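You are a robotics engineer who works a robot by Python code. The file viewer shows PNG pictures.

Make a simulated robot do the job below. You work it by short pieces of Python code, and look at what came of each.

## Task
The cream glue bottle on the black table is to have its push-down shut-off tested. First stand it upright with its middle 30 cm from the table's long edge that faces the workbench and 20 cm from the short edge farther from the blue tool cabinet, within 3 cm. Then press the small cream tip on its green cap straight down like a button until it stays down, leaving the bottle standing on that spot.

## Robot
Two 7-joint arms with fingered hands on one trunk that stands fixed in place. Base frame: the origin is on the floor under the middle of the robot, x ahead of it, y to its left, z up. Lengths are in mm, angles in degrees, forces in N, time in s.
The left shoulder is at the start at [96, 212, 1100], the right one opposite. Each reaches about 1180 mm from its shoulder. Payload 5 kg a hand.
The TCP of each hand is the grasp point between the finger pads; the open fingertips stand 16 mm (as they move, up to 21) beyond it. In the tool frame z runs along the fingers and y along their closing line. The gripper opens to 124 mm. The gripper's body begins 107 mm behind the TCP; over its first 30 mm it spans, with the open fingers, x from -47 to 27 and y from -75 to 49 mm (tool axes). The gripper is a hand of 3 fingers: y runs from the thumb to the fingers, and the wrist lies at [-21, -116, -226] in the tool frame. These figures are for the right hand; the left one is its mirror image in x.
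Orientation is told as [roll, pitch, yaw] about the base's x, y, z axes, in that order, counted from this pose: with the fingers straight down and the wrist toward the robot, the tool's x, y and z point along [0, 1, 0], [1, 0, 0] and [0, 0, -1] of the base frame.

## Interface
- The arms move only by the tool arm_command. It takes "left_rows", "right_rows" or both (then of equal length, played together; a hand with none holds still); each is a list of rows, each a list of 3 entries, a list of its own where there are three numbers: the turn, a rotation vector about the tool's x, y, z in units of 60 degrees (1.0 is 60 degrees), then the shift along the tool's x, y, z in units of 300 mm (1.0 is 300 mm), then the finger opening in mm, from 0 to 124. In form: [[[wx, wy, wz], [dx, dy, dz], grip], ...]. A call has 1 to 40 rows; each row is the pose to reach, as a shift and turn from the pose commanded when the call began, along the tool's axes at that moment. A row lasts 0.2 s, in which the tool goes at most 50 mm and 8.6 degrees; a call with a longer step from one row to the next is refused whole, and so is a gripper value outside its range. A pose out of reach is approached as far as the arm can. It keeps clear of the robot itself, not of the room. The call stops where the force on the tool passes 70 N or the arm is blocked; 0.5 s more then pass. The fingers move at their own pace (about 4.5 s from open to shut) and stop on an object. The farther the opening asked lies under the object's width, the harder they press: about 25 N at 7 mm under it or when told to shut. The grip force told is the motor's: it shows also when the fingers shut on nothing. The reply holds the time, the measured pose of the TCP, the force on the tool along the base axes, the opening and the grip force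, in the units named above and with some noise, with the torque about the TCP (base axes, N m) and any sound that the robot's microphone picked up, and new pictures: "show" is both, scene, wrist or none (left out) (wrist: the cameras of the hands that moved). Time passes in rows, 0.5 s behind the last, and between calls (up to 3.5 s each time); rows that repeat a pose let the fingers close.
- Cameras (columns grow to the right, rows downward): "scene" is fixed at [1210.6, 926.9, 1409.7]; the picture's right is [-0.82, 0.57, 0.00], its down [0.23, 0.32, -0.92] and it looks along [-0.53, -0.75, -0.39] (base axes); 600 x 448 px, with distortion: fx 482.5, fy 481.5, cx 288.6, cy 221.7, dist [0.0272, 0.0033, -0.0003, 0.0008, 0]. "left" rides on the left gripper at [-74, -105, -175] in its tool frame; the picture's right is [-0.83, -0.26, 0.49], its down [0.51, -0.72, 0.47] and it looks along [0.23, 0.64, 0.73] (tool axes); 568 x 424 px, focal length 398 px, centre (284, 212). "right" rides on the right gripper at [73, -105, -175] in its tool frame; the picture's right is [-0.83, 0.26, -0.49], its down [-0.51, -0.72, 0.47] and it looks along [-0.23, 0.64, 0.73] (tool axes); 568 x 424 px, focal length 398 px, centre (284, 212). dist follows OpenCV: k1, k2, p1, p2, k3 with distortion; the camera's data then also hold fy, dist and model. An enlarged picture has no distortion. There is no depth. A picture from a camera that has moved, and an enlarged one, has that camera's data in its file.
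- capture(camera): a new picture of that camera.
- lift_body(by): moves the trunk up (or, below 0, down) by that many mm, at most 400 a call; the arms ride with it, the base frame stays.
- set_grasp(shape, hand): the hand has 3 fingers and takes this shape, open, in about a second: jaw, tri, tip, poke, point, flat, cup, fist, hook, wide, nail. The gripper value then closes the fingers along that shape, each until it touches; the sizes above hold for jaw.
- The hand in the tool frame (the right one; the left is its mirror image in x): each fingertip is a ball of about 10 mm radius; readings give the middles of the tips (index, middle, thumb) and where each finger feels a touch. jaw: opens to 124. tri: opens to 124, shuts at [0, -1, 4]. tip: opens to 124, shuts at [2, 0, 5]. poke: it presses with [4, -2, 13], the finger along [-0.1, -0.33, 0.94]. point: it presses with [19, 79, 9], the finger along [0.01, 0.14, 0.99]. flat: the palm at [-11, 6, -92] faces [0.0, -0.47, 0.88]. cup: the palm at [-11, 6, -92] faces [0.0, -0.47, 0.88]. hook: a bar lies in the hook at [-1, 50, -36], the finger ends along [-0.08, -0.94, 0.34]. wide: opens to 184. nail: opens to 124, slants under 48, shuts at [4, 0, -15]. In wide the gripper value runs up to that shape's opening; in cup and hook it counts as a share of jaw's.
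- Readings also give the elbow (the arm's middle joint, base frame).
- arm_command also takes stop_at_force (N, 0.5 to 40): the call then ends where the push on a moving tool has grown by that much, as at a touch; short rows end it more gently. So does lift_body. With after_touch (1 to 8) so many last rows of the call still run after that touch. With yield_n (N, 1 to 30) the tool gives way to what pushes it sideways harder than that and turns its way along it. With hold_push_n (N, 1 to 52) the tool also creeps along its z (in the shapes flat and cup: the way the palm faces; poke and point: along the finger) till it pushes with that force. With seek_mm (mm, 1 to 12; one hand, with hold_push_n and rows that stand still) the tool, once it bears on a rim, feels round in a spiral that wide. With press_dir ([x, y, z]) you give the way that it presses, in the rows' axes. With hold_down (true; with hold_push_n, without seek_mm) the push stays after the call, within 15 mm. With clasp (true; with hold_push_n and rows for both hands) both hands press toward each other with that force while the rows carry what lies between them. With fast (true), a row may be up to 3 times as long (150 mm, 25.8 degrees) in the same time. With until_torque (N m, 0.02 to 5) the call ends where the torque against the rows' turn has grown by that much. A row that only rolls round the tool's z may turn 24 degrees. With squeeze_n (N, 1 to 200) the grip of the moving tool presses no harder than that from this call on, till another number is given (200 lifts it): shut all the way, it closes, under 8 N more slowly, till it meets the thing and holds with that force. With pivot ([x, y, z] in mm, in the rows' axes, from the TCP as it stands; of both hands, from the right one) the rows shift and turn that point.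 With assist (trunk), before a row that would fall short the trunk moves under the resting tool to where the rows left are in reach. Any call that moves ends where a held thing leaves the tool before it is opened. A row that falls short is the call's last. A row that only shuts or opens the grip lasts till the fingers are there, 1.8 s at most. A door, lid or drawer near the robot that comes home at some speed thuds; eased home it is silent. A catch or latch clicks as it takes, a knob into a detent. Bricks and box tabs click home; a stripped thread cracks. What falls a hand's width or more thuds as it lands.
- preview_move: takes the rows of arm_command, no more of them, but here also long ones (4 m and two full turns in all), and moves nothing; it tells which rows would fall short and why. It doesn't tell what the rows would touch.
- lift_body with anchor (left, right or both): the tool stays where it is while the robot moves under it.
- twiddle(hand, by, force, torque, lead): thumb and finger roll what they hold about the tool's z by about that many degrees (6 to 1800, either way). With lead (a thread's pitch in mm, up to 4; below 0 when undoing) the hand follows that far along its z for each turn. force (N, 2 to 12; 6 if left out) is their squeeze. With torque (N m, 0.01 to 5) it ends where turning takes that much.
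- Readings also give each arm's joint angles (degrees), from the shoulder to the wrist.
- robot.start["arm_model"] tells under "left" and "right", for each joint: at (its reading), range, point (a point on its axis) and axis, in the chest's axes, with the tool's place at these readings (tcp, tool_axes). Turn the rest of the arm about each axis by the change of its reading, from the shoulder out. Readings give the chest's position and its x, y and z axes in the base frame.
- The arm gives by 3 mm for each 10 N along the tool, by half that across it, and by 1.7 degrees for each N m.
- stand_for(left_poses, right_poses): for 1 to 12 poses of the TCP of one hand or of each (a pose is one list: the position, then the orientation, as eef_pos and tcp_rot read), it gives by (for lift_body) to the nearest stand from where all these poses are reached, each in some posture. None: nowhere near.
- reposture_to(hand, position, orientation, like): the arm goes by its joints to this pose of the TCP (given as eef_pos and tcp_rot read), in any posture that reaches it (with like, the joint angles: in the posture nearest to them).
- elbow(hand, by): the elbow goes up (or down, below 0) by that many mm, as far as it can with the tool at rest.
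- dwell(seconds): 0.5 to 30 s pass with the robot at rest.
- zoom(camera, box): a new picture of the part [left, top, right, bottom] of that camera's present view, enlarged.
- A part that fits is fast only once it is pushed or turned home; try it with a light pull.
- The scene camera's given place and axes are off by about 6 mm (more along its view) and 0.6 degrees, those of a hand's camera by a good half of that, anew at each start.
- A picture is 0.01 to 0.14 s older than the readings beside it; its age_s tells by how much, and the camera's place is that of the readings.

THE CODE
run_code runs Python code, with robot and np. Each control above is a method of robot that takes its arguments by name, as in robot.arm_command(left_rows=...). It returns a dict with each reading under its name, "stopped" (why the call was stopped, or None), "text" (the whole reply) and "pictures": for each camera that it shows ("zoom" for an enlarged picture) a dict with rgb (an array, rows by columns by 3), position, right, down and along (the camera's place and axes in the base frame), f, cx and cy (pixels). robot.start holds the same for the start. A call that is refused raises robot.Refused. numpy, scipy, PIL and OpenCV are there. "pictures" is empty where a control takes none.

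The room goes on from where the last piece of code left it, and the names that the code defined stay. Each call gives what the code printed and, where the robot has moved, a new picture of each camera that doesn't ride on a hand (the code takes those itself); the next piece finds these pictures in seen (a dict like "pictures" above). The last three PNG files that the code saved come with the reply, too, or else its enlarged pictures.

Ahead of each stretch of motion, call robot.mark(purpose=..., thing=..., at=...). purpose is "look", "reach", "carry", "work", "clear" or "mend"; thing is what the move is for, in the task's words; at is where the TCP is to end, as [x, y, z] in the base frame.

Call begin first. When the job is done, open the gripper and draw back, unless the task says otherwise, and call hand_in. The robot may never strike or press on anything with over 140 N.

Request:
begin()

```text
The code runs in /workdir/runs/start0.
time: 0.0
left_eef_pos: [553.7, 411.4, 1237.1]
left_tcp_rot: [0.1, 0.1, 0.0]
left_contact_force: [0.4, 0.3, 0.5]
left_wrist_torque: [0.0, -0.01, 0.0]
left_grip_width: 123.7
left_grasp_force: 0.0
left_shape: jaw
left_fingertips: [[-9.5, 70.9, 3.7], [15.8, 70.4, 5.4], [-0.5, -72.2, 2.3]]
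left_joint angles: [119.2, 69.5, -27.2, 116.7, 86.5, -115.2, 38.6]
left_elbow: [281.8, 656.0, 1111.9]
right_eef_pos: [689.7, -78.0, 1305.6]
right_tcp_rot: [-0.1, 0.0, 0.0]
right_contact_force: [-0.3, 0.2, 0.2]
right_wrist_torque: [0.01, -0.02, -0.01]
right_grip_width: 123.9
right_grasp_force: 0.0
right_shape: jaw
right_fingertips: [[8.8, 71.3, 3.3], [-15.8, 71.5, 3.9], [0.5, -72.2, 2.5]]
right_joint angles: [144.9, 31.9, -58.8, 99.0, -102.4, 113.1, -119.5]
right_elbow: [487.1, -438.7, 1258.0]
trunk travel left (down, up): [-290.0, 274.0]
chest position: [79.3, 0.3, 1113.8]
chest axes: [[0.8145, 0.0003, -0.5801], [-0.0004, 1.0, 0.0], [0.5801, 0.0002, 0.8145]]
at 0 s; pictures: scene
```

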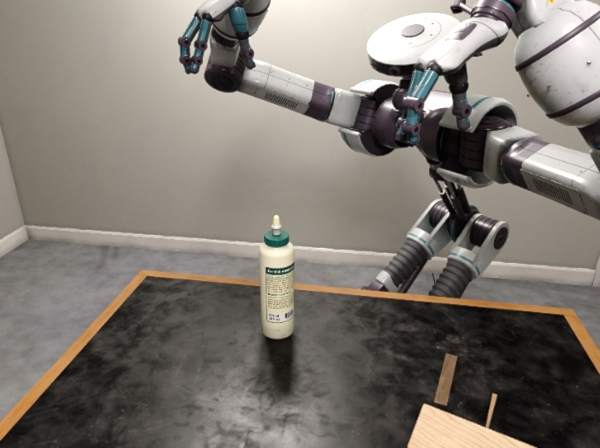

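```python
from PIL import Image
import cv2
print(robot.start.keys())
print(robot.start['arm_model'])
pics={}
for c in ['scene','left','right']:
    r=robot.capture(camera=c)
    p=r['pictures'][c]; pics[c]=p
    print(c,{k:v for k,v in p.items() if k!='rgb'})
    Image.fromarray(p['rgb']).resize((p['rgb'].shape[1]*2,p['rgb'].shape[0]*2),Image.LANCZOS).save(f'{c}0.png')
print(r['text'])
```

```text
dict_keys(['stopped', 'text', 'time', 'left_eef_pos', 'left_tcp_rot', 'left_contact_force', 'left_wrist_torque', 'left_grip_width', 'left_grasp_force', 'left_shape', 'left_fingertips', 'left_joint angles', 'left_elbow', 'right_eef_pos', 'right_tcp_rot', 'right_contact_force', 'right_wrist_torque', 'right_grip_width', 'right_grasp_force', 'right_shape', 'right_fingertips', 'right_joint angles', 'right_elbow', 'trunk travel left (down, up)', 'chest position', 'chest axes', 'pictures', 'arm_model'])
{'left': {'at': [119.24, 69.45, -27.2, 116.71, 86.49, -115.17, 38.57], 'range': [[-66.0, 170.0], [-23.0, 147.0], [-147.0, 147.0], [2.0, 144.0], [-164.0, 164.0], [-115.0, 115.0], [-172.0, 172.0]], 'point': [[20.0, 127.9, 0.0], [20.0, 211.7, 0.0], [63.9, 346.1, 24.6], [164.3, 653.9, 117.4], [146.0, 601.6, 252.3], [88.3, 432.2, 493.4], [140.8, 432.2, 476.8]], 'axis': [[0.0, -1.0, 0.0], [-0.4884, 0.0, 0.8726], [-0.3063, -0.9364, -0.1714], [0.95, -0.3122, 0.0079], [0.1921, 0.5642, -0.803], [-0.1876, -0.782, -0.5944], [-0.9535, -0.0003, 0.3013]], 'slides': [False, False, False, False, False, False, False], 'tcp': [313.5, 410.9, 376.9], 'tool_axes': [[-0.0004, 1.0, -0.0002], [0.8145, 0.0005, 0.5802], [0.5802, 0.0, -0.8145]]}, 'right': {'at': [144.9, 31.91, -58.78, 99.04, -102.37, 113.15, -119.54], 'range': [[-66.0, 170.0], [-23.0, 147.0], [-147.0, 147.0], [2.0, 144.0], [-164.0, 164.0], [-115.0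, 115.0], [-172.0, 172.0]], 'point': [[20.0, -128.0, 0.0], [20.0, -211.7, 0.0], [90.0, -287.6, 99.7], [247.6, -438.6, 356.2], [230.2, -340.2, 462.4], [158.5, -99.9, 627.7], [210.9, -99.9, 611.2]], 'axis': [[0.0, -1.0, 0.0], [0.8182, 0.0, -0.5749], [0.488, -0.5286, 0.6945], [-0.8572, -0.44, 0.2675], [-0.2389, 0.8, 0.5504], [-0.2619, 0.4927, -0.8298], [0.9537, 0.0003, -0.3008]], 'slides': [False, False, False, False, False, False, False], 'tcp': [383.7, -78.5, 511.3], 'tool_axes': [[-0.0004, 1.0, -0.0003], [0.8142, 0.0005, 0.5806], [0.5806, 0.0, -0.8142]]}}
scene {'position': array([1210.6,  926.9, 1409.7]), 'right': array([-0.8182,  0.575 ,  0.    ]), 'down': array([ 0.2268,  0.3228, -0.9189]), 'along': array([-0.5284, -0.7518, -0.3945]), 'f': 482.5, 'cx': 288.6, 'cy': 221.7, 'fy': 481.5, 'dist': array([ 0.0272,  0.0033, -0.0003,  0.0008,  0.    ]), 'model': 'radial', 'age_s': 0.048}
left {'position': array([ 449.7,  336.2, 1412.3]), 'right': array([-0.2612, -0.8305, -0.4919]), 'down': array([-0.7221,  0.5063, -0.4714]), 'along': array([ 0.6406,  0.232 , -0.732 ]), 'f': 397.9, 'cx': 284.0, 'cy': 212.0, 'age_s': 0.02}
right {'position': array([ 581.9,   -5.8, 1480.4]), 'right': array([ 0.2617, -0.8305,  0.4917]), 'down': array([-0.7201, -0.5072, -0.4735]), 'along': array([ 0.6426, -0.2302, -0.7308]), 'f': 397.9, 'cx': 284.0, 'cy': 212.0, 'age_s': 0.044}
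taken
at 0 s; pictures: scene0.png, left0.png, right0.png
```

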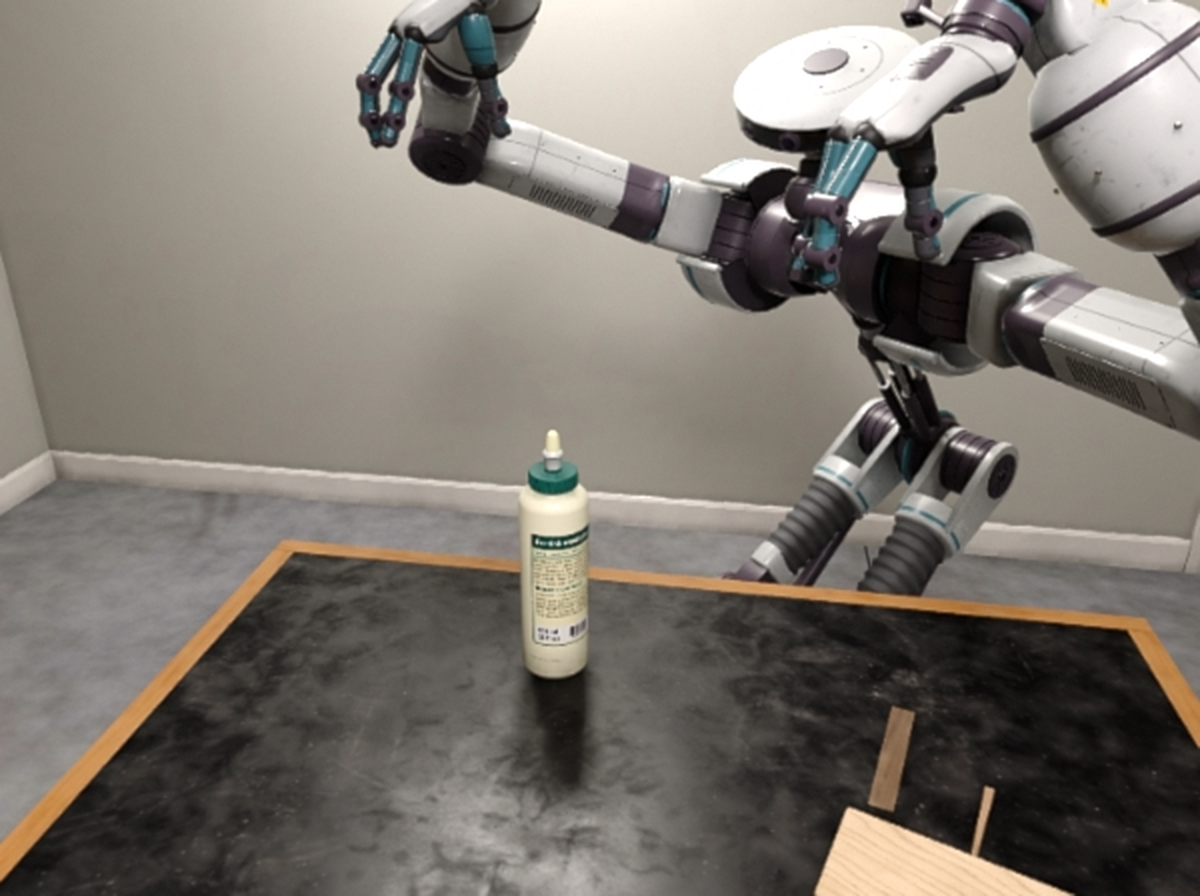

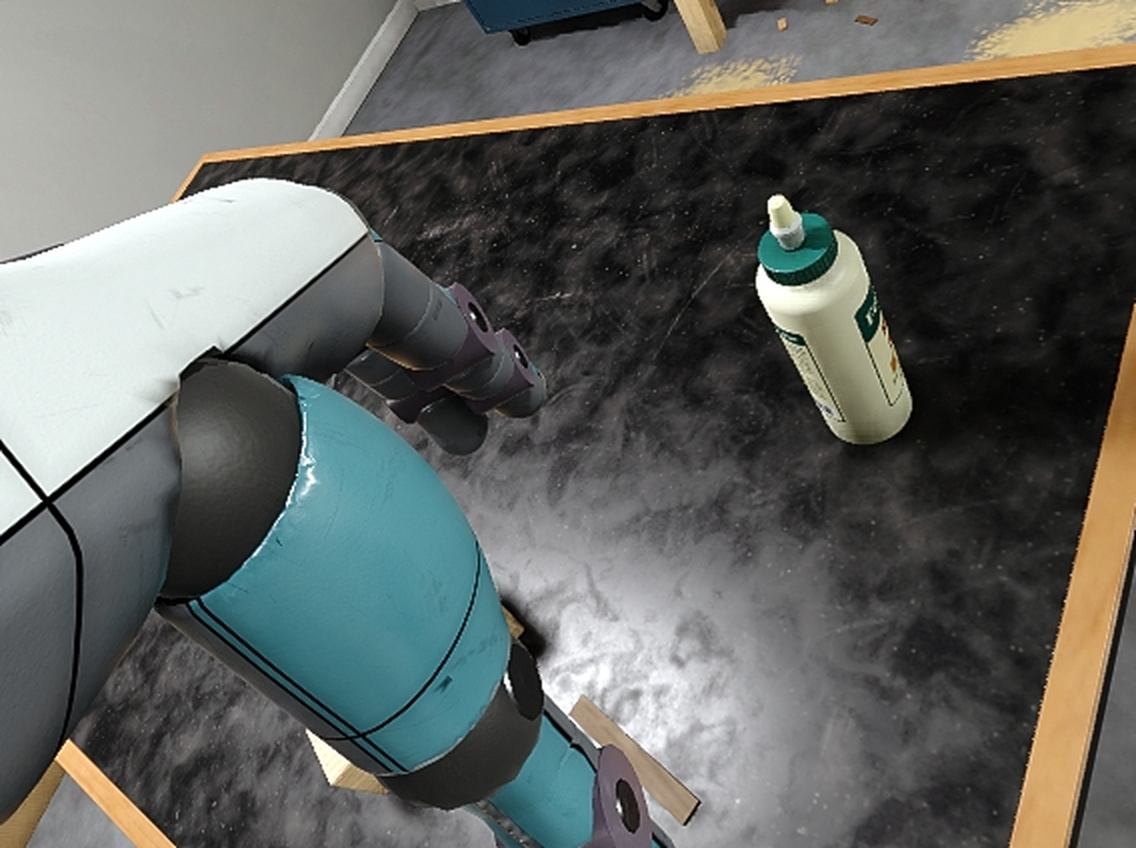

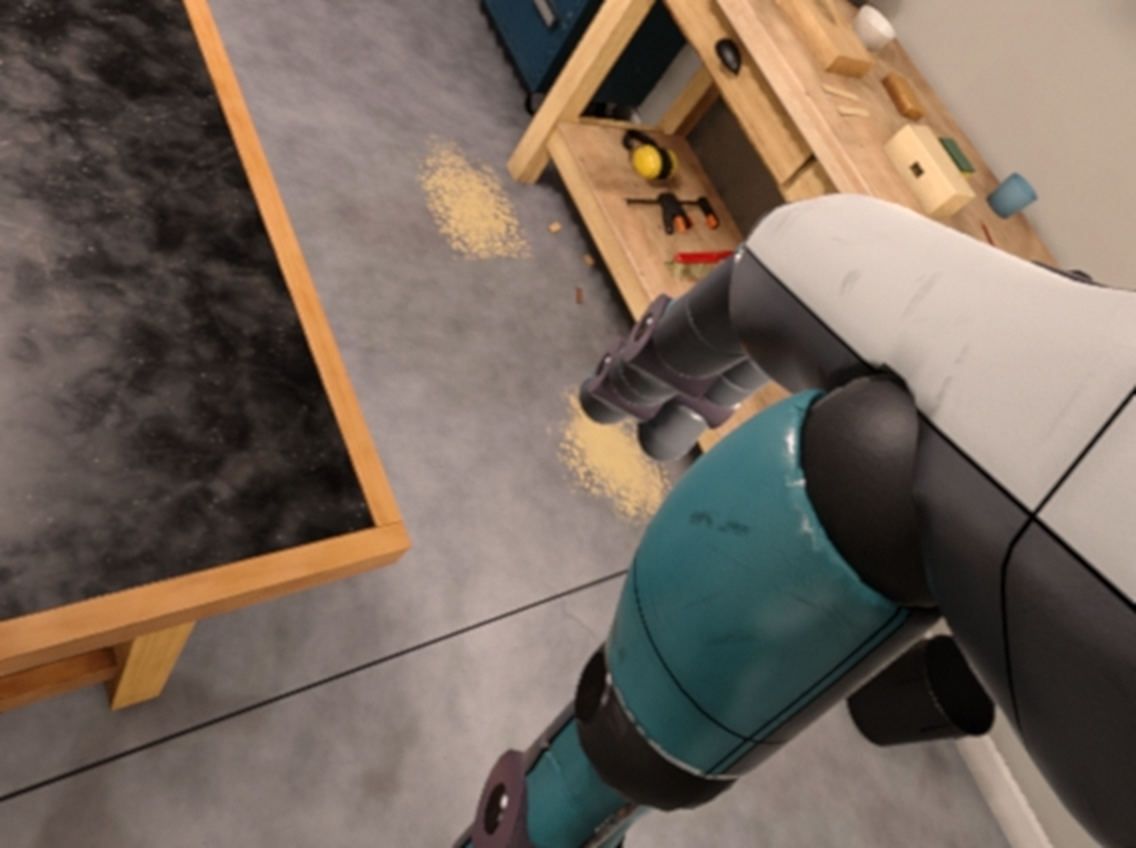

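```python
def ray(p,u,v):
    if 'dist' in p and p.get('dist') is not None:
        K=np.array([[p['f'],0,p['cx']],[0,p.get('fy',p['f']),p['cy']],[0,0,1.]])
        x,y=cv2.undistortPoints(np.array([[[u,v]]],float),K,np.array(p['dist'],float))[0,0]
    else:
        x,y=(u-p['cx'])/p['f'],(v-p['cy'])/p.get('fy',p['f'])
    d=np.array(p['along'])+x*np.array(p['right'])+y*np.array(p['down'])
    return np.array(p['position'],float),d/np.linalg.norm(d)
def onz(p,u,v,z):
    o,d=ray(p,u,v); return o+d*(z-o[2])/d[2]
def tri(*rays):
    A=np.zeros((3,3));b=np.zeros(3)
    for o,d in rays:
        M=np.eye(3)-np.outer(d,d);A+=M;b+=M@o
    x=np.linalg.solve(A,b)
    return x,[float(np.linalg.norm(np.cross(x-o,d))) for o,d in rays]
def proj(p,X):
    d=np.array(X,float)-p['position']
    x,y=d@p['right']/(d@p['along']),d@p['down']/(d@p['along'])
    if 'dist' in p and p['dist'] is not None:
        k1,k2,p1,p2,k3=p['dist'];r2=x*x+y*y;s=1+k1*r2+k2*r2*r2+k3*r2**3
        x,y=x*s+2*p1*x*y+p2*(r2+2*x*x),y*s+p1*(r2+2*y*y)+2*p2*x*y
    return np.array([p['cx']+p['f']*x,p['cy']+p.get('fy',p['f'])*y])
np.set_printoptions(precision=2,suppress=True)
S,L,R=pics['scene'],pics['left'],pics['right']
print('tip',tri(ray(S,276.3,215),ray(L,389,99)))
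print('corner',tri(ray(S,141.5,270.3),ray(R,204.5,273)))
Z={}
for n,c,b in [('sb','scene',[206,205,346,345]),('lb','left',[350,85,490,225]),('sc','scene',[246,208,306,258])]:
    r=robot.zoom(camera=c,box=b);p=r['pictures']['zoom'];Z[n]=p
    print(n,p['rgb'].shape,{k:v for k,v in p.items() if k!='rgb'})
    Image.fromarray(p['rgb']).save(n+'.png')
```

```text
tip (array([ 786.09,  281.38, 1093.33]), [3.4854414646770877, 3.4854414646771184])
corner (array([ 916.17, -104.3 ,  849.25]), [1.6819823871746216, 1.6819823871747202])
sb (447, 600, 3) {'position': array([1210.6,  926.9, 1409.7]), 'right': array([-0.82,  0.57,  0.  ]), 'down': array([ 0.23,  0.32, -0.92]), 'along': array([-0.53, -0.75, -0.39]), 'f': 1538.5, 'cx': 340.0, 'cy': 53.2, 'age_s': 0.048}
lb (424, 568, 3) {'position': array([ 449.7,  336.2, 1412.3]), 'right': array([-0.26, -0.83, -0.49]), 'down': array([-0.72,  0.51, -0.47]), 'along': array([ 0.64,  0.23, -0.73]), 'f': 1205.2, 'cx': -127.9, 'cy': 384.6, 'age_s': 0.02}
sc (447, 600, 3) {'position': array([1210.6,  926.9, 1409.7]), 'right': array([-0.82,  0.57,  0.  ]), 'down': array([ 0.23,  0.32, -0.92]), 'along': array([-0.53, -0.75, -0.39]), 'f': 4299.9, 'cx': 412.2, 'cy': 122.5, 'age_s': 0.048}
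at 0 s; pictures: sb.png, lb.png, sc.png
```

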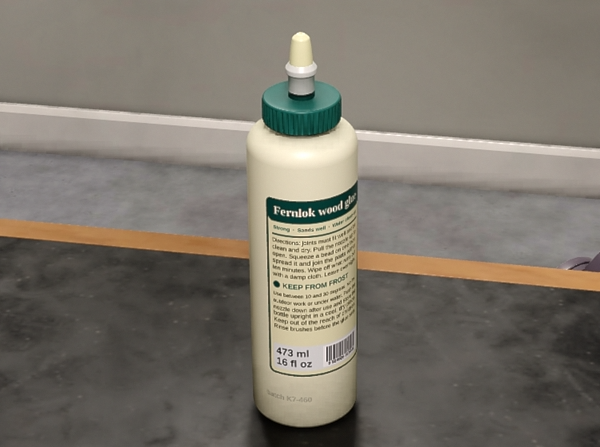

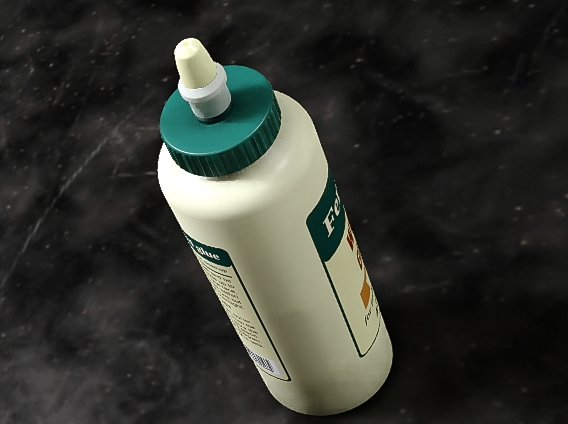

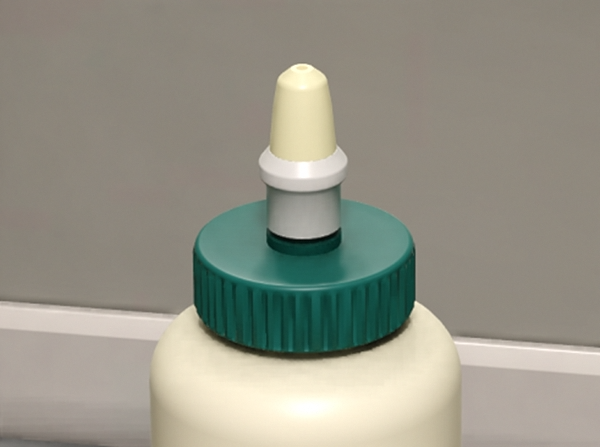

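```python
for n,c,b in [('s1','scene',[110,255,190,315]),('s2','scene',[520,290,600,350]),('r1','right',[150,230,230,290])]:
    r=robot.zoom(camera=c,box=b);p=r['pictures']['zoom'];Z[n]=p
    print(n,p['rgb'].shape,{k:v for k,v in p.items() if k!='rgb'})
    Image.fromarray(p['rgb']).save(n+'.png')
```

```text
s1 (447, 600, 3) {'position': array([1210.6,  926.9, 1409.7]), 'right': array([-0.82,  0.57,  0.  ]), 'down': array([ 0.23,  0.32, -0.92]), 'along': array([-0.53, -0.75, -0.39]), 'f': 3587.2, 'cx': 1327.9, 'cy': -247.4, 'age_s': 0.048}
s2 (447, 600, 3) {'position': array([1210.6,  926.9, 1409.7]), 'right': array([-0.82,  0.57,  0.  ]), 'down': array([ 0.23,  0.32, -0.92]), 'along': array([-0.53, -0.75, -0.39]), 'f': 3602.0, 'cx': -1702.8, 'cy': -504.7, 'age_s': 0.048}
r1 (424, 568, 3) {'position': array([ 581.9,   -5.8, 1480.4]), 'right': array([ 0.26, -0.83,  0.49]), 'down': array([-0.72, -0.51, -0.47]), 'along': array([ 0.64, -0.23, -0.73]), 'f': 2812.0, 'cx': 948.3, 'cy': -127.2, 'age_s': 0.044}
at 0 s; pictures: s1.png, s2.png, r1.png
```

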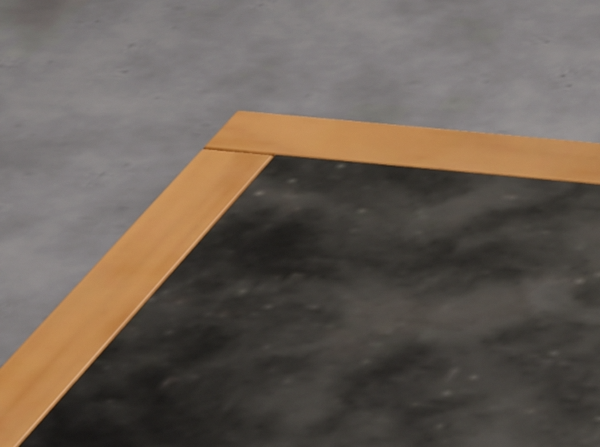

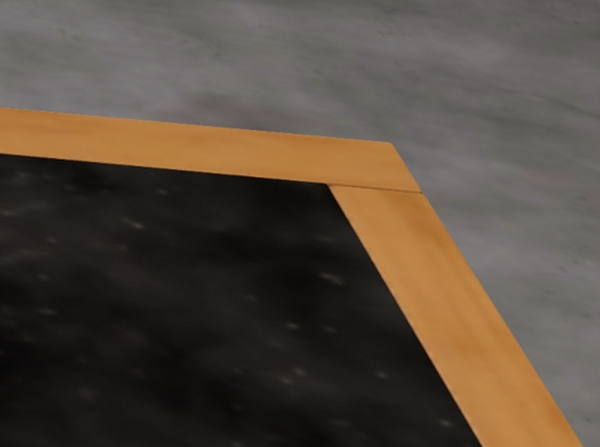

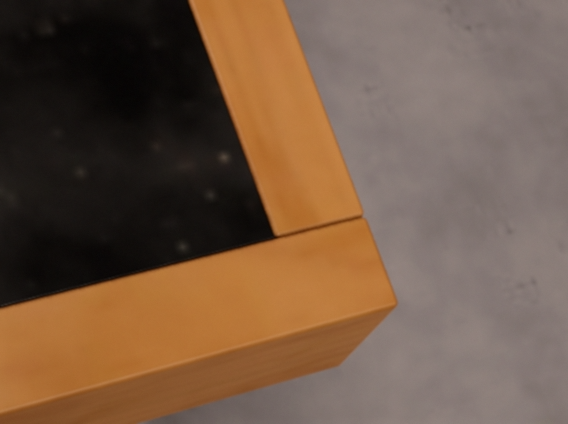

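```python
print('outer',tri(ray(Z['s1'],239,111),ray(Z['r1'],397,303)))
print('inner',tri(ray(Z['s1'],274,155),ray(Z['r1'],276,237)))
print('seam',tri(ray(Z['s1'],203,149),ray(Z['r1'],363,216)))
print('tip',tri(ray(Z['sc'],302,67),ray(Z['lb'],188,45)))
for z in [845,850,855,860]:
    print('z',z)
    A=onz(Z['s1'],239,111,z);B=onz(Z['s2'],391,142,z);C=onz(S,0,421.5,z);D=onz(S,599.5,351,z)
    print(' scene',A,B,C,D,np.linalg.norm(A-B),np.degrees(np.arctan2(*(B-A)[1::-1])),np.degrees(np.arctan2(*(C-A)[1::-1])))
    A=onz(Z['r1'],397,303,z);C=onz(R,103,0,z);B=onz(R,0,326,z)
    print(' right',A,B,C,np.degrees(np.arctan2(*(B-A)[1::-1])),np.degrees(np.arctan2(*(C-A)[1::-1])))
    E=onz(L,101,77,z);F=onz(L,567.5,21.5,z);G=onz(L,34,370,z)
    print(' left',E,F,G,np.degrees(np.arctan2(*(E-F)[1::-1])), 'inner short',onz(L,567.5,152,z),onz(L,504,423.5,z))
    print(' bottle front base',onz(Z['sb'],306,428,z),onz(Z['lb'],335,414,z))
print('cab',onz(L,260,20,0),onz(L,327,8,0),'bench leg',onz(L,355,26,0),onz(R,262,91,0),onz(R,352,225,0))
```

```text
outer (array([ 915.96, -105.72,  850.21]), [2.9719890477586466, 2.9719890477587434])
inner (array([916.57, -71.82, 849.86]), [2.74072957828145, 2.740729578281399])
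seam (array([933.35, -88.79, 849.65]), [2.6775128105066153, 2.67751281050677])
tip (array([ 786.56,  282.21, 1092.62]), [3.2285781280073884, 3.228578128007485])
z 845
 scene [ 911.74 -111.32  845.  ] [238.32 563.94 845.  ] [1245.45  224.21  845.  ] [336.18 660.16 845.  ] 953.657833726437 134.92189137664363 45.15532710588971
 right [ 921.71 -108.19  845.  ] [712.12 107.59 845.  ] [1402.83  372.28  845.  ] 134.16607384048748 44.961308491489596
 left [2099.49 1061.55  845.  ] [979.54 -62.48 845.  ] [ 931.32 1224.02  845.  ] 45.10435002627655 inner short [765.71  91.6  845.  ] [500.51 355.16 845.  ]
 bottle front base [795.02 300.55 845.  ] [767.69 290.79 845.  ]
z 850
 scene [ 914.38 -102.12  850.  ] [246.93 567.15 850.  ] [1245.14  230.43  850.  ] [343.92 662.52 850.  ] 945.2139003660118 134.92189137664363 45.15532710588971
 right [ 919.04 -107.39  850.  ] [711.1 106.7 850. ] [1396.37  369.3   850.  ] 134.16607384048748 44.96130849148958
 left [2084.95 1055.16  850.  ] [974.87 -58.97 850.  ] [ 927.07 1216.2   850.  ] 45.10435002627655 inner short [762.92  93.76 850.  ] [500.06 354.99 850.  ]
 bottle front base [798.7  306.09 850.  ] [764.89 291.19 850.  ]
z 855
 scene [917.03 -92.93 855.  ] [255.54 570.37 855.  ] [1244.83  236.65  855.  ] [351.66 664.88 855.  ] 936.7699670055863 134.92189137664363 45.15532710588969
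 right [ 916.36 -106.58  855.  ] [710.07 105.81 855.  ] [1389.91  366.33  855.  ] 134.1660738404875 44.96130849148958
 left [2070.41 1048.77  855.  ] [970.2  -55.45 855.  ] [ 922.83 1208.37  855.  ] 45.10435002627655 inner short [760.14  95.92 855.  ] [499.61 354.83 855.  ]
 bottle front base [802.38 311.64 855.  ] [762.09 291.59 855.  ]
z 860
 scene [919.68 -83.74 860.  ] [264.15 573.58 860.  ] [1244.53  242.88  860.  ] [359.41 667.25 860.  ] 928.3260336451609 134.92189137664363 45.15532710588969
 right [ 913.69 -105.78  860.  ] [709.05 104.91 860.  ] [1383.45  363.35  860.  ] 134.16607384048748 44.96130849148959
 left [2055.87 1042.37  860.  ] [965.53 -51.94 860.  ] [ 918.58 1200.55  860.  ] 45.10435002627654 inner short [757.35  98.07 860.  ] [499.16 354.66 860.  ]
 bottle front base [806.06 317.18 860.  ] [759.28 291.99 860.  ]
cab [3438.07  448.58    0.  ] [3003.1    31.31    0.  ] bench leg [2644.53  -23.97    0.  ] [2624.36  -78.24    0.  ] [2065.78 -874.72    0.  ]
at 0 s; pictures: none, as the robot has not moved
```

```python
from scipy.spatial.transform import Rotation as Rot, Slerp
R0=np.array([[0,1,0],[1,0,0],[0,0,-1.]]).T
def Rm(rpy): return Rot.from_euler('xyz',rpy,degrees=True).as_matrix()@R0
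def rpy(Rw): return Rot.from_matrix(Rw@R0.T).as_euler('xyz',degrees=True)
def onaxisplane(p,u,v,c):
    o,d=ray(p,u,v);n=np.array([c[0]-o[0],c[1]-o[1],0]);n/=np.linalg.norm(n)
    X=o+d*((np.array([c[0],c[1],0])-o)@n)/(d@n)
    return round(float((X-np.array([c[0],c[1],0]))@np.array([n[1],-n[0],0])),1),round(float(X[2]),1)
o,d=ray(Z['sc'],302,67); c=o+d*((np.array([786.56,282.2,1092.6])-o)@d);print('scene tip',c)
for n,(u,v) in dict(top=(302,67),shL=(278,80),shR=(327,80),collarL=(259,165),collarR=(347,165),capTL=(193,248),capTR=(416,248),capBL=(195,305),capBR=(415,305),bodyL=(150,385),bodyR=(461,385)).items():
    print(n,onaxisplane(Z['sc'],u,v,c))
print('base',onaxisplane(Z['sb'],255,402,c),onaxisplane(Z['sb'],356,402,c))
def mkrows(p0,Rc,poses):
    rows=[]
    for p,Rw,g in poses:
        w=Rot.from_matrix(Rc.T@Rw).as_rotvec(degrees=True)/60
        s=Rc.T@(np.array(p)-p0)/300
        rows.append([w.tolist(),s.tolist(),float(g)])
    return rows
p0=np.array(robot.start['left_eef_pos']);Rc=Rm(robot.start['left_tcp_rot'])
for yaw in [0,-20]:
    Rg=Rm([0,0,yaw])
    Rp=Rm([0,-20,yaw])
    print(robot.preview_move(left_rows=mkrows(p0,Rc,[([786,279,1140],Rg,90),([786,279,1052],Rg,90),([845,246,1065],Rg,90),([845,246,1140],Rg,90),([845,246,1140],Rp,90),([845,246,1095],Rp,90)]))['text'])
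for n,c_,b in [('f1','scene',[380,60,500,150]),('f2','scene',[165,5,275,85])]:
    r=robot.zoom(camera=c_,box=b);p=r['pictures']['zoom'];Z[n]=p
    im=p['rgb'].copy()
    h='left' if n=='f1' else 'right'
    for t in robot.start[h+'_fingertips']:
        X=np.array(robot.start[h+'_eef_pos'])+Rm(robot.start[h+'_tcp_rot'])@np.array(t)
        u=proj(p,X);rr=10*p['f']/((X-p['position'])@p['along'])
        cv2.circle(im,(int(u[0]),int(u[1])),int(rr),(255,0,0),1);print(h,u,rr)
    Image.fromarray(im).save(n+'.png')
```

```text
scene tip [ 785.01  284.21 1090.62]
top (0.0, 1090.6)
shL (-4.7, 1087.9)
shR (4.8, 1087.8)
collarL (-8.6, 1070.0)
collarR (8.6, 1069.7)
capTL (-21.9, 1052.2)
capTR (22.1, 1051.6)
capBL (-21.7, 1039.7)
capBR (21.9, 1039.2)
bodyL (-31.1, 1022.1)
bodyR (31.2, 1021.3)
base (-29.9, 850.3) (31.1, 849.1)
every row is in reach
left fingertips at the last pose, as now bent (base frame): [[913.0, 237.0, 1117.0], [914.0, 262.0, 1116.0], [778.0, 245.0, 1069.0]]
every row is in reach
left fingertips at the last pose, as now bent (base frame): [[906.0, 214.0, 1117.0], [915.0, 237.0, 1116.0], [782.0, 268.0, 1069.0]]
left [102.38 366.87] 30.984245076839002
left [163.02 386.84] 31.726392388281525
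left [405.95 313.55] 28.475313283751934
right [148.12 353.69] 25.67999705828804
right [121.38 349.89] 25.22375248783437
right [454.82 329.51] 23.789815085267737
at 0 s; pictures: scene, f1.png, f2.png
```

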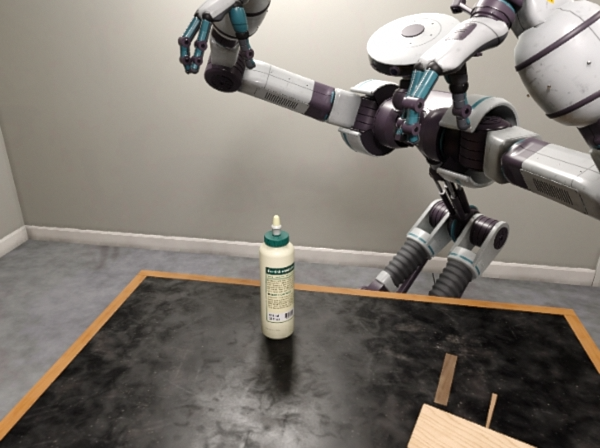

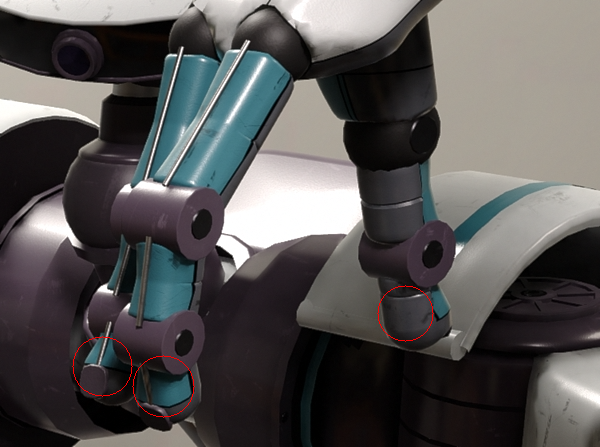

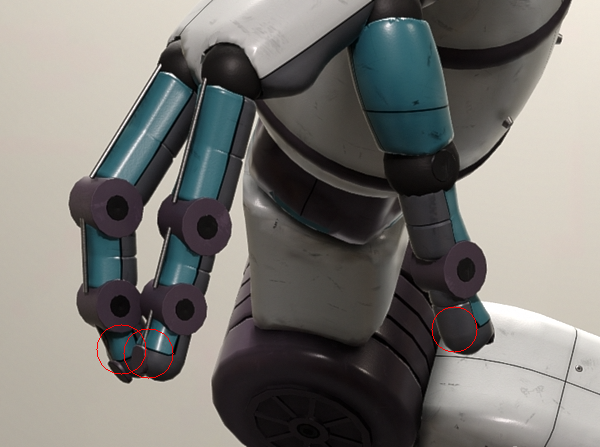

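```python
cur={'p':np.array(robot.start['left_eef_pos'],float),'R':Rm(robot.start['left_tcp_rot']),'g':124.}
def ease(t): return t*t*(3-2*t)
def path(p1,R1=None,g1=None,n=8,via=None,hold=0):
    R1=cur['R'] if R1 is None else R1; g1=cur['g'] if g1 is None else g1
    P=[cur['p']]+[np.array(v,float) for v in (via or [])]+[np.array(p1,float)]
    sl=Slerp([0,1],Rot.from_matrix([cur['R'],R1]));out=[]
    for i in range(1,n+1):
        s=ease(i/n);Q=P
        while len(Q)>1: Q=[a+(b-a)*s for a,b in zip(Q,Q[1:])]
        out.append((Q[0],sl(s).as_matrix(),cur['g']+(g1-cur['g'])*i/n))
    return out+[out[-1]]*hold
def go(poses,**kw):
    r=robot.arm_command(left_rows=mkrows(cur['p'],cur['R'],poses),**kw)
    if r['stopped'] or 'hold_push_n' in kw:
        cur.update(p=np.array(r['left_eef_pos'],float),R=poses[-1][1],g=poses[-1][2])
    else: cur.update(p=np.array(poses[-1][0],float),R=poses[-1][1],g=poses[-1][2])
    print('stopped:',r['stopped']);print('\n'.join(l for l in r['text'].split('\n') if not l.startswith('right')))
    return r
def zoomat(cam,X,w,name,full=None):
    p=full or robot.capture(camera=cam)['pictures'][cam]
    u=proj(p,X);H,W=p['rgb'].shape[:2];h=w*H/W
    l=min(max(0,u[0]-w/2),W-w);t=min(max(0,u[1]-h/2),H-h)
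    q=robot.zoom(camera=cam,box=[int(l),int(t),int(l+w),int(t+h)])['pictures']['zoom'];Z[name]=q
    Image.fromarray(q['rgb']).save(name+'.png');return q
Rg=Rm([0,0,-20])
bot=np.array([787.,282.,0])
pre=bot-Rg[:,0]*1.5+[0,0,1128]
robot.mark(purpose='reach',thing='cream glue bottle',at=[pre[0],pre[1],1056])
r=go(path(pre,Rg,80,n=14,via=[[pre[0]-30,pre[1]+17,1215]]),show='wrist')
L1=r['pictures']['left'];Image.fromarray(L1['rgb']).resize((1136,848),Image.LANCZOS).save('l1.png')
zoomat('left',[787,282,1075],140,'l1z');zoomat('scene',[787,282,1095],140,'s1z');
```

```text
stopped: None
time: 3.3
left_eef_pos: [786.2, 281.9, 1127.3]
left_tcp_rot: [-0.4, -0.2, -19.9]
left_contact_force: [-0.2, 0.6, 1.0]
left_wrist_torque: [-0.01, -0.02, 0.03]
left_grip_width: 81.5
left_grasp_force: 0.0
left_shape: jaw
left_fingertips: [[-7.8, 49.8, 4.7], [15.0, 49.4, 4.7], [0.1, -51.2, 4.3]]
left_joint angles: [119.1, 51.8, -48.6, 98.8, 76.4, -92.2, 21.0]
left_elbow: [415.8, 572.4, 1089.6]
left joints allow a turn about the tool's z of: [130.0, -160.0]
trunk travel left (down, up): [-290.0, 274.0]
chest position: [79.3, 0.4, 1113.8]
chest axes: [[0.8145, -0.0001, -0.5801], [0.0, 1.0, -0.0001], [0.5801, 0.0001, 0.8145]]
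at 3 s; pictures: scene, l1.png, l1z.png, s1z.png
```

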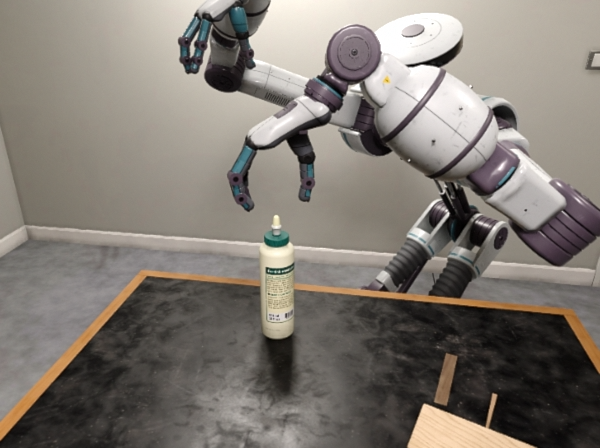

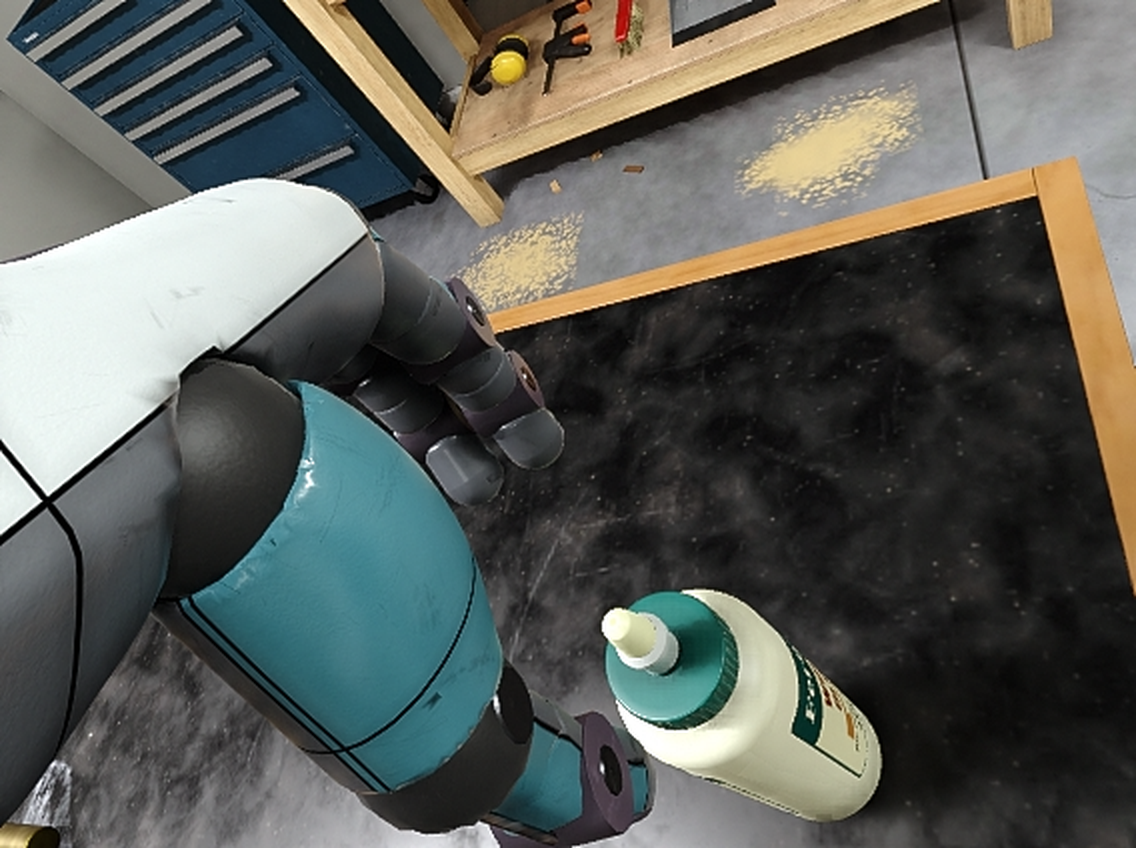

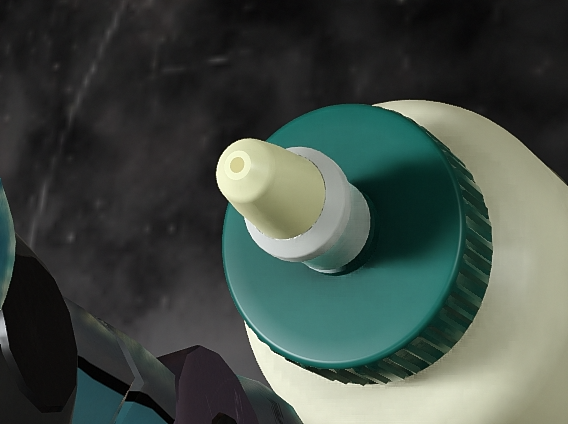

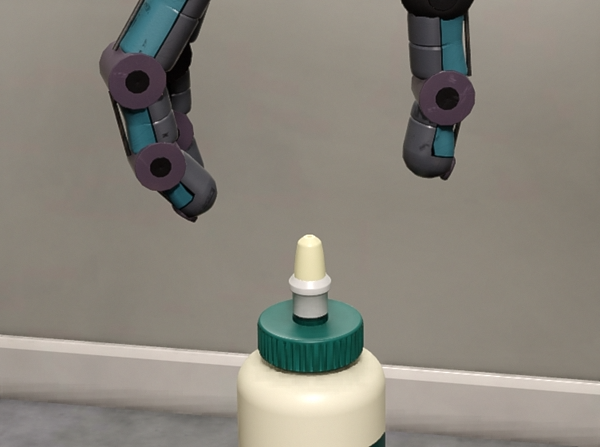

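```python
print('tip L1+scene',tri(ray(Z['l1z'],237,165),ray(Z['sc'],302,67)))
print('tip L1+L0',tri(ray(Z['l1z'],237,165),ray(Z['lb'],188,45)))
print('corner L1',onz(L1,537,78,850),tri(ray(L1,537,78),ray(Z['r1'],397,303)))
print('long edge',onz(L1,246,156.5,850),'short',onz(L1,567.5,183,850))
def tips(r,h='left'): return [np.array(r[h+'_eef_pos'])+Rm(r[h+'_tcp_rot'])@np.array(t) for t in r[h+'_fingertips']]
def overlay(p,Xs,name,rad=10):
    im=p['rgb'].copy()
    for X in Xs:
        u=proj(p,X);rr=rad*p['f']/((X-p['position'])@p['along'])
        cv2.circle(im,(int(round(u[0])),int(round(u[1]))),int(round(rr)),(255,0,0),1);print(name,u,round(rr,1))
    Image.fromarray(im).save(name+'.png')
overlay(Z['s1z'],tips(r),'o1')
q=zoomat('left',tips(r)[0],140,'l1f');overlay(q,tips(r),'l1f')
```

```text
tip L1+scene (array([ 786.96,  282.2 , 1091.48]), [2.921570296231463, 2.921570296231528])
tip L1+L0 (array([ 787.73,  280.12, 1094.82]), [0.16890276060728066, 0.16890276060712214])
corner L1 [ 927.09 -103.79  850.  ] (array([ 927.28, -108.63,  842.38]), [3.686026557741696, 3.6860265577412634])
long edge [1249.36  220.7   850.  ] short [810.74   9.97 850.  ]
o1 [176.88 165.51] 25.1
o1 [188.58 185.65] 25.7
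o1 [425.1  149.29] 24.6
l1f [287.5  214.35] 65.7
l1f [167.53 289.81] 64.4
l1f [445.49 911.59] 88.4
at 3 s; pictures: o1.png, l1f.png
```

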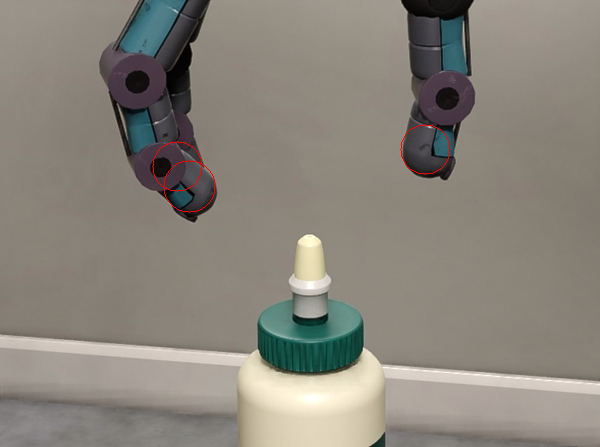

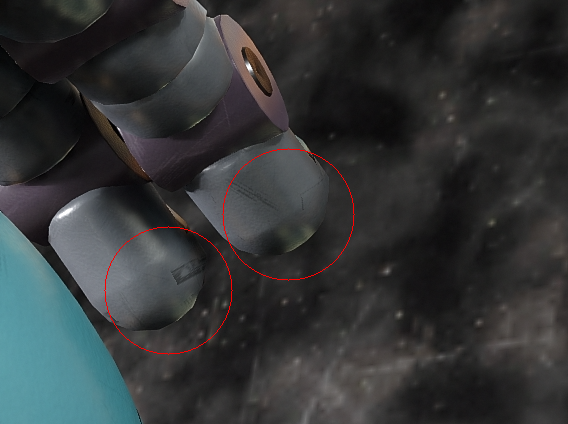

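```python
def corr(p,a=3.4,b=2.9):
    q=dict(p);q['position']=p['position']+a*p['right']+b*p['down'];return q
def corrS(p): return corr(p,-0.8,-1.0)
print('tip L1+scene',tri(ray(corr(Z['l1z']),237,165),ray(corrS(Z['sc']),302,67)))
print('tip L1+L0',tri(ray(corr(Z['l1z']),237,165),ray(corr(Z['lb']),188,45)))
print('corner',onz(corr(L1),537,78,850),onz(corrS(Z['s1']),239,111,850),onz(Z['r1'],397,303,850))
# joint refinement of camera mount errors
from scipy.optimize import least_squares
def adj(p,e):
    B=np.array([p['right'],p['down'],p['along']]).T
    B2=B@Rot.from_rotvec(e[3:],degrees=True).as_matrix()
    q=dict(p);q.update(position=p['position']+B@e[:3],right=B2[:,0],down=B2[:,1],along=B2[:,2]);return q
T1=tips(r);T0=tips(robot.start);T0r=tips(robot.start,'right')
def res(x):
    eS,eL,eR=x[:6],x[6:12],x[12:18];tip=x[18:21];A=x[21:24];th=np.radians(x[24]);W=x[25];Ln=x[26]
    ul=np.array([np.cos(th),np.sin(th),0]);us=np.array([-np.sin(th),np.cos(th),0])
    o=[eS[:3]/[4,4,7],eS[3:]/.4,eL[:3]/2.5,eL[3:]/.25,eR[:3]/2.5,eR[3:]/.25]
    def pt(p,e,uv,X,s):
        oo,d=ray(adj(p,e),*uv);o.append(np.cross(X-oo,d)/s)
    def ln(p,e,uv,P,u,s):
        oo,d=ray(adj(p,e),*uv);n=np.cross(d,u);o.append([(P-oo)@n/np.linalg.norm(n)/s])
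    pt(Z['sc'],eS,(302,67),tip,.4);pt(Z['l1z'],eL,(237,165),tip,.6);pt(Z['lb'],eL,(188,45),tip,1)
    pt(Z['s1'],eS,(239,111),A,.7);pt(Z['r1'],eR,(397,303),A,1);pt(L1,eL,(537,78),A,1.5)
    pt(Z['s2'],eS,(391,142),A+W*us,.7);pt(L,eL,(101,77),A+Ln*ul,4)
    ln(S,eS,(0,421.5),A,ul,1.5);ln(R,eR,(103,0),A,ul,2);ln(L,eL,(567.5,21.5),A,ul,2);ln(L1,eL,(246,156.5),A,ul,2);ln(L1,eL,(567.5,183),A,us,2);ln(L,eL,(34,370),A+W*us,ul,3)
    pt(Z['s1z'],eS,(191,188),T1[1],.8);pt(Z['s1z'],eS,(427,153),T1[2],.8)
    pt(Z['l1f'],eL,(268,196),T1[0],.8);pt(Z['l1f'],eL,(142,270),T1[1],.8)
    pt(Z['f1'],eS,(412,321),T0[2],1);pt(Z['f2'],eS,(461,331),T0r[2],1.2)
    return np.concatenate(o)
x0=np.r_[np.zeros(18),787,282,1092,916,-105,850,45,945,1650]
sol=least_squares(res,x0);print(sol.x,sol.cost)
print(np.sqrt(np.diag(np.linalg.inv(sol.jac.T@sol.jac))))
x=sol.x;th=np.radians(x[24]);ul=np.array([np.cos(th),np.sin(th),0]);us=np.array([-np.sin(th),np.cos(th),0]);A=x[21:24]
print('target',A+200*ul+300*us)
```

```text
tip L1+scene (array([ 784.34,  280.39, 1090.54]), [0.8128145390934803, 0.8128145390938523])
tip L1+L0 (array([ 783.1 ,  279.31, 1093.62]), [0.15615851267020575, 0.156158512670493])
corner [ 922.05 -101.7   850.  ] [ 914.32 -104.6   850.  ] [ 919.04 -107.39  850.  ]
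[   0.96   -2.82    1.09   -0.09   -0.17    0.02    4.82    1.88   -2.66
   -0.25   -0.32    0.11   -2.77   -1.97   -0.27    0.23   -0.33    0.13
  784.24  280.2  1090.88  917.82  -97.46  854.36   44.93  937.92 1636.07] 15.530174526763592
[ 2.26  2.21  2.49  0.15  0.15  0.09  0.85  0.87  1.58  0.15  0.14  0.13
  2.1   2.1   2.47  0.18  0.18  0.18  0.67  0.67  0.64  1.44  2.28  1.73
  0.14  3.31 13.16]
target [847.51 256.17 854.36]
at 3 s; pictures: none, as the robot has not moved
```

```python
eS,eL=x[:6],x[6:12]
bot=np.array([784.3,280.3,0]);tgt=np.array([847.,252.,0])
off=-Rg[:,0]*2.5+Rg[:,1]*0.5
gp=bot+off+[0,0,1051.5]
robot.mark(purpose='reach',thing='cream glue bottle',at=gp.tolist())
ps=path(gp,Rg,60,n=7)
ps+=[(gp,Rg,g) for g in (52,46,34,34,34)]
r=go(ps,squeeze_n=20)
zoomat('left',[784,280,1055],220,'l2z');zoomat('scene',[784,280,1065],120,'s2z');
```

```text
stopped: None
time: 7.7
left_eef_pos: [783.0, 276.0, 1053.3]
left_tcp_rot: [-0.4, -0.2, -19.9]
left_contact_force: [0.5, 0.5, -0.4]
left_mean force: [0.34, -0.25, 0.04]
left_wrist_torque: [-0.03, -0.03, -0.02]
left_grip_width: 37.3
left_grasp_force: 8.6
left_shape: jaw
left_fingertips: [[-9.5, 28.0, 4.6], [15.9, 28.1, 3.8], [0.2, -29.3, 2.2]]
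left_touch: [[-4.9, 21.2, 4.9], [13.0, 20.5, 3.0], [-0.3, -20.2, 2.4]]
left_joint angles: [113.0, 55.1, -50.4, 103.9, 74.4, -86.0, 22.8]
left_elbow: [390.8, 588.2, 1055.2]
left joints allow a turn about the tool's z of: [170.0, -170.0]
trunk travel left (down, up): [-290.0, 274.0]
chest position: [80.0, -0.0, 1111.1]
chest axes: [[0.8136, 0.0, -0.5814], [0.0, 1.0, 0.0], [0.5814, 0.0, 0.8136]]
at 8 s; pictures: scene, l2z.png, s2z.png
```

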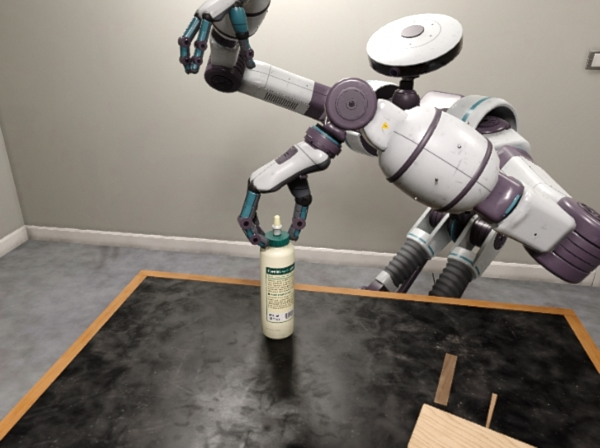

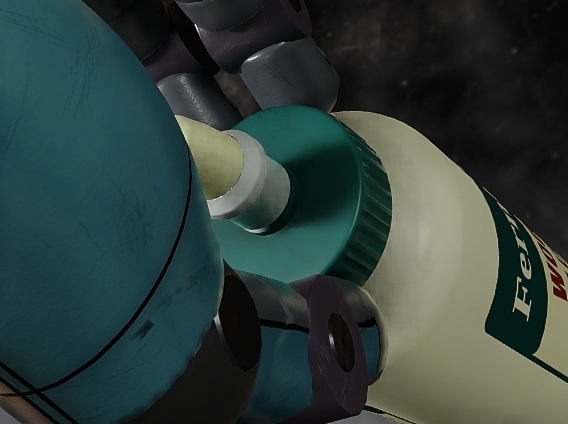

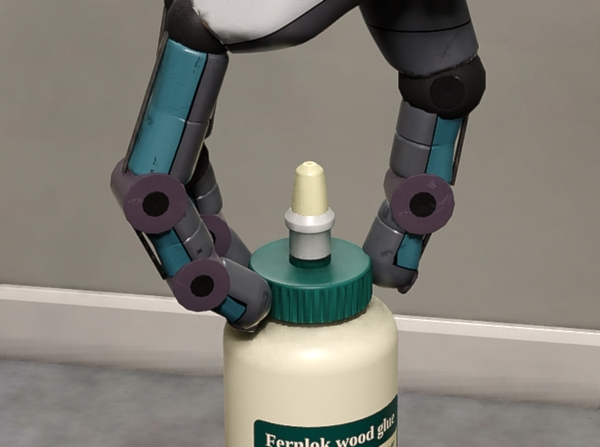

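```python
q=zoomat('scene',[784,280,1055],64,'s2y')
tc=[np.array(r['left_eef_pos'])+Rm(r['left_tcp_rot'])@np.array(t) for t in r['left_touch']]
print(tc)
im=cv2.resize(q['rgb'],None,fx=2,fy=2,interpolation=cv2.INTER_CUBIC);qa=adj(q,eS)
for z,col in [(1052,(255,0,0)),(1039,(255,255,0))]:
    for a in np.radians(np.arange(0,360,6)):
        u=proj(qa,bot+[22*np.cos(a),22*np.sin(a),z])*2;cv2.circle(im,(int(u[0]),int(u[1])),1,col,-1)
for X in tips(r):
    u=proj(qa,X)*2;cv2.circle(im,(int(u[0]),int(u[1])),int(2*9.5*q['f']/((X-q['position'])@q['along'])),(0,255,0),1)
Image.fromarray(im).save('s2o.png')
print([robot.capture(camera='left')['pictures']['left']['position'] for i in range(4)])
print(robot.capture(camera='left').keys())
```

```text
[array([ 801.27,  264.14, 1048.51]), array([ 806.7 ,  281.22, 1050.28]), array([ 763.91,  282.57, 1050.83])]
[array([ 659.9,  244.6, 1227.6]), array([ 659.9,  244.6, 1227.6]), array([ 659.9,  244.6, 1227.6]), array([ 659.9,  244.6, 1227.6])]
dict_keys(['stopped', 'text', 'taken', 'pictures'])
at 8 s; pictures: s2y.png, s2o.png
```

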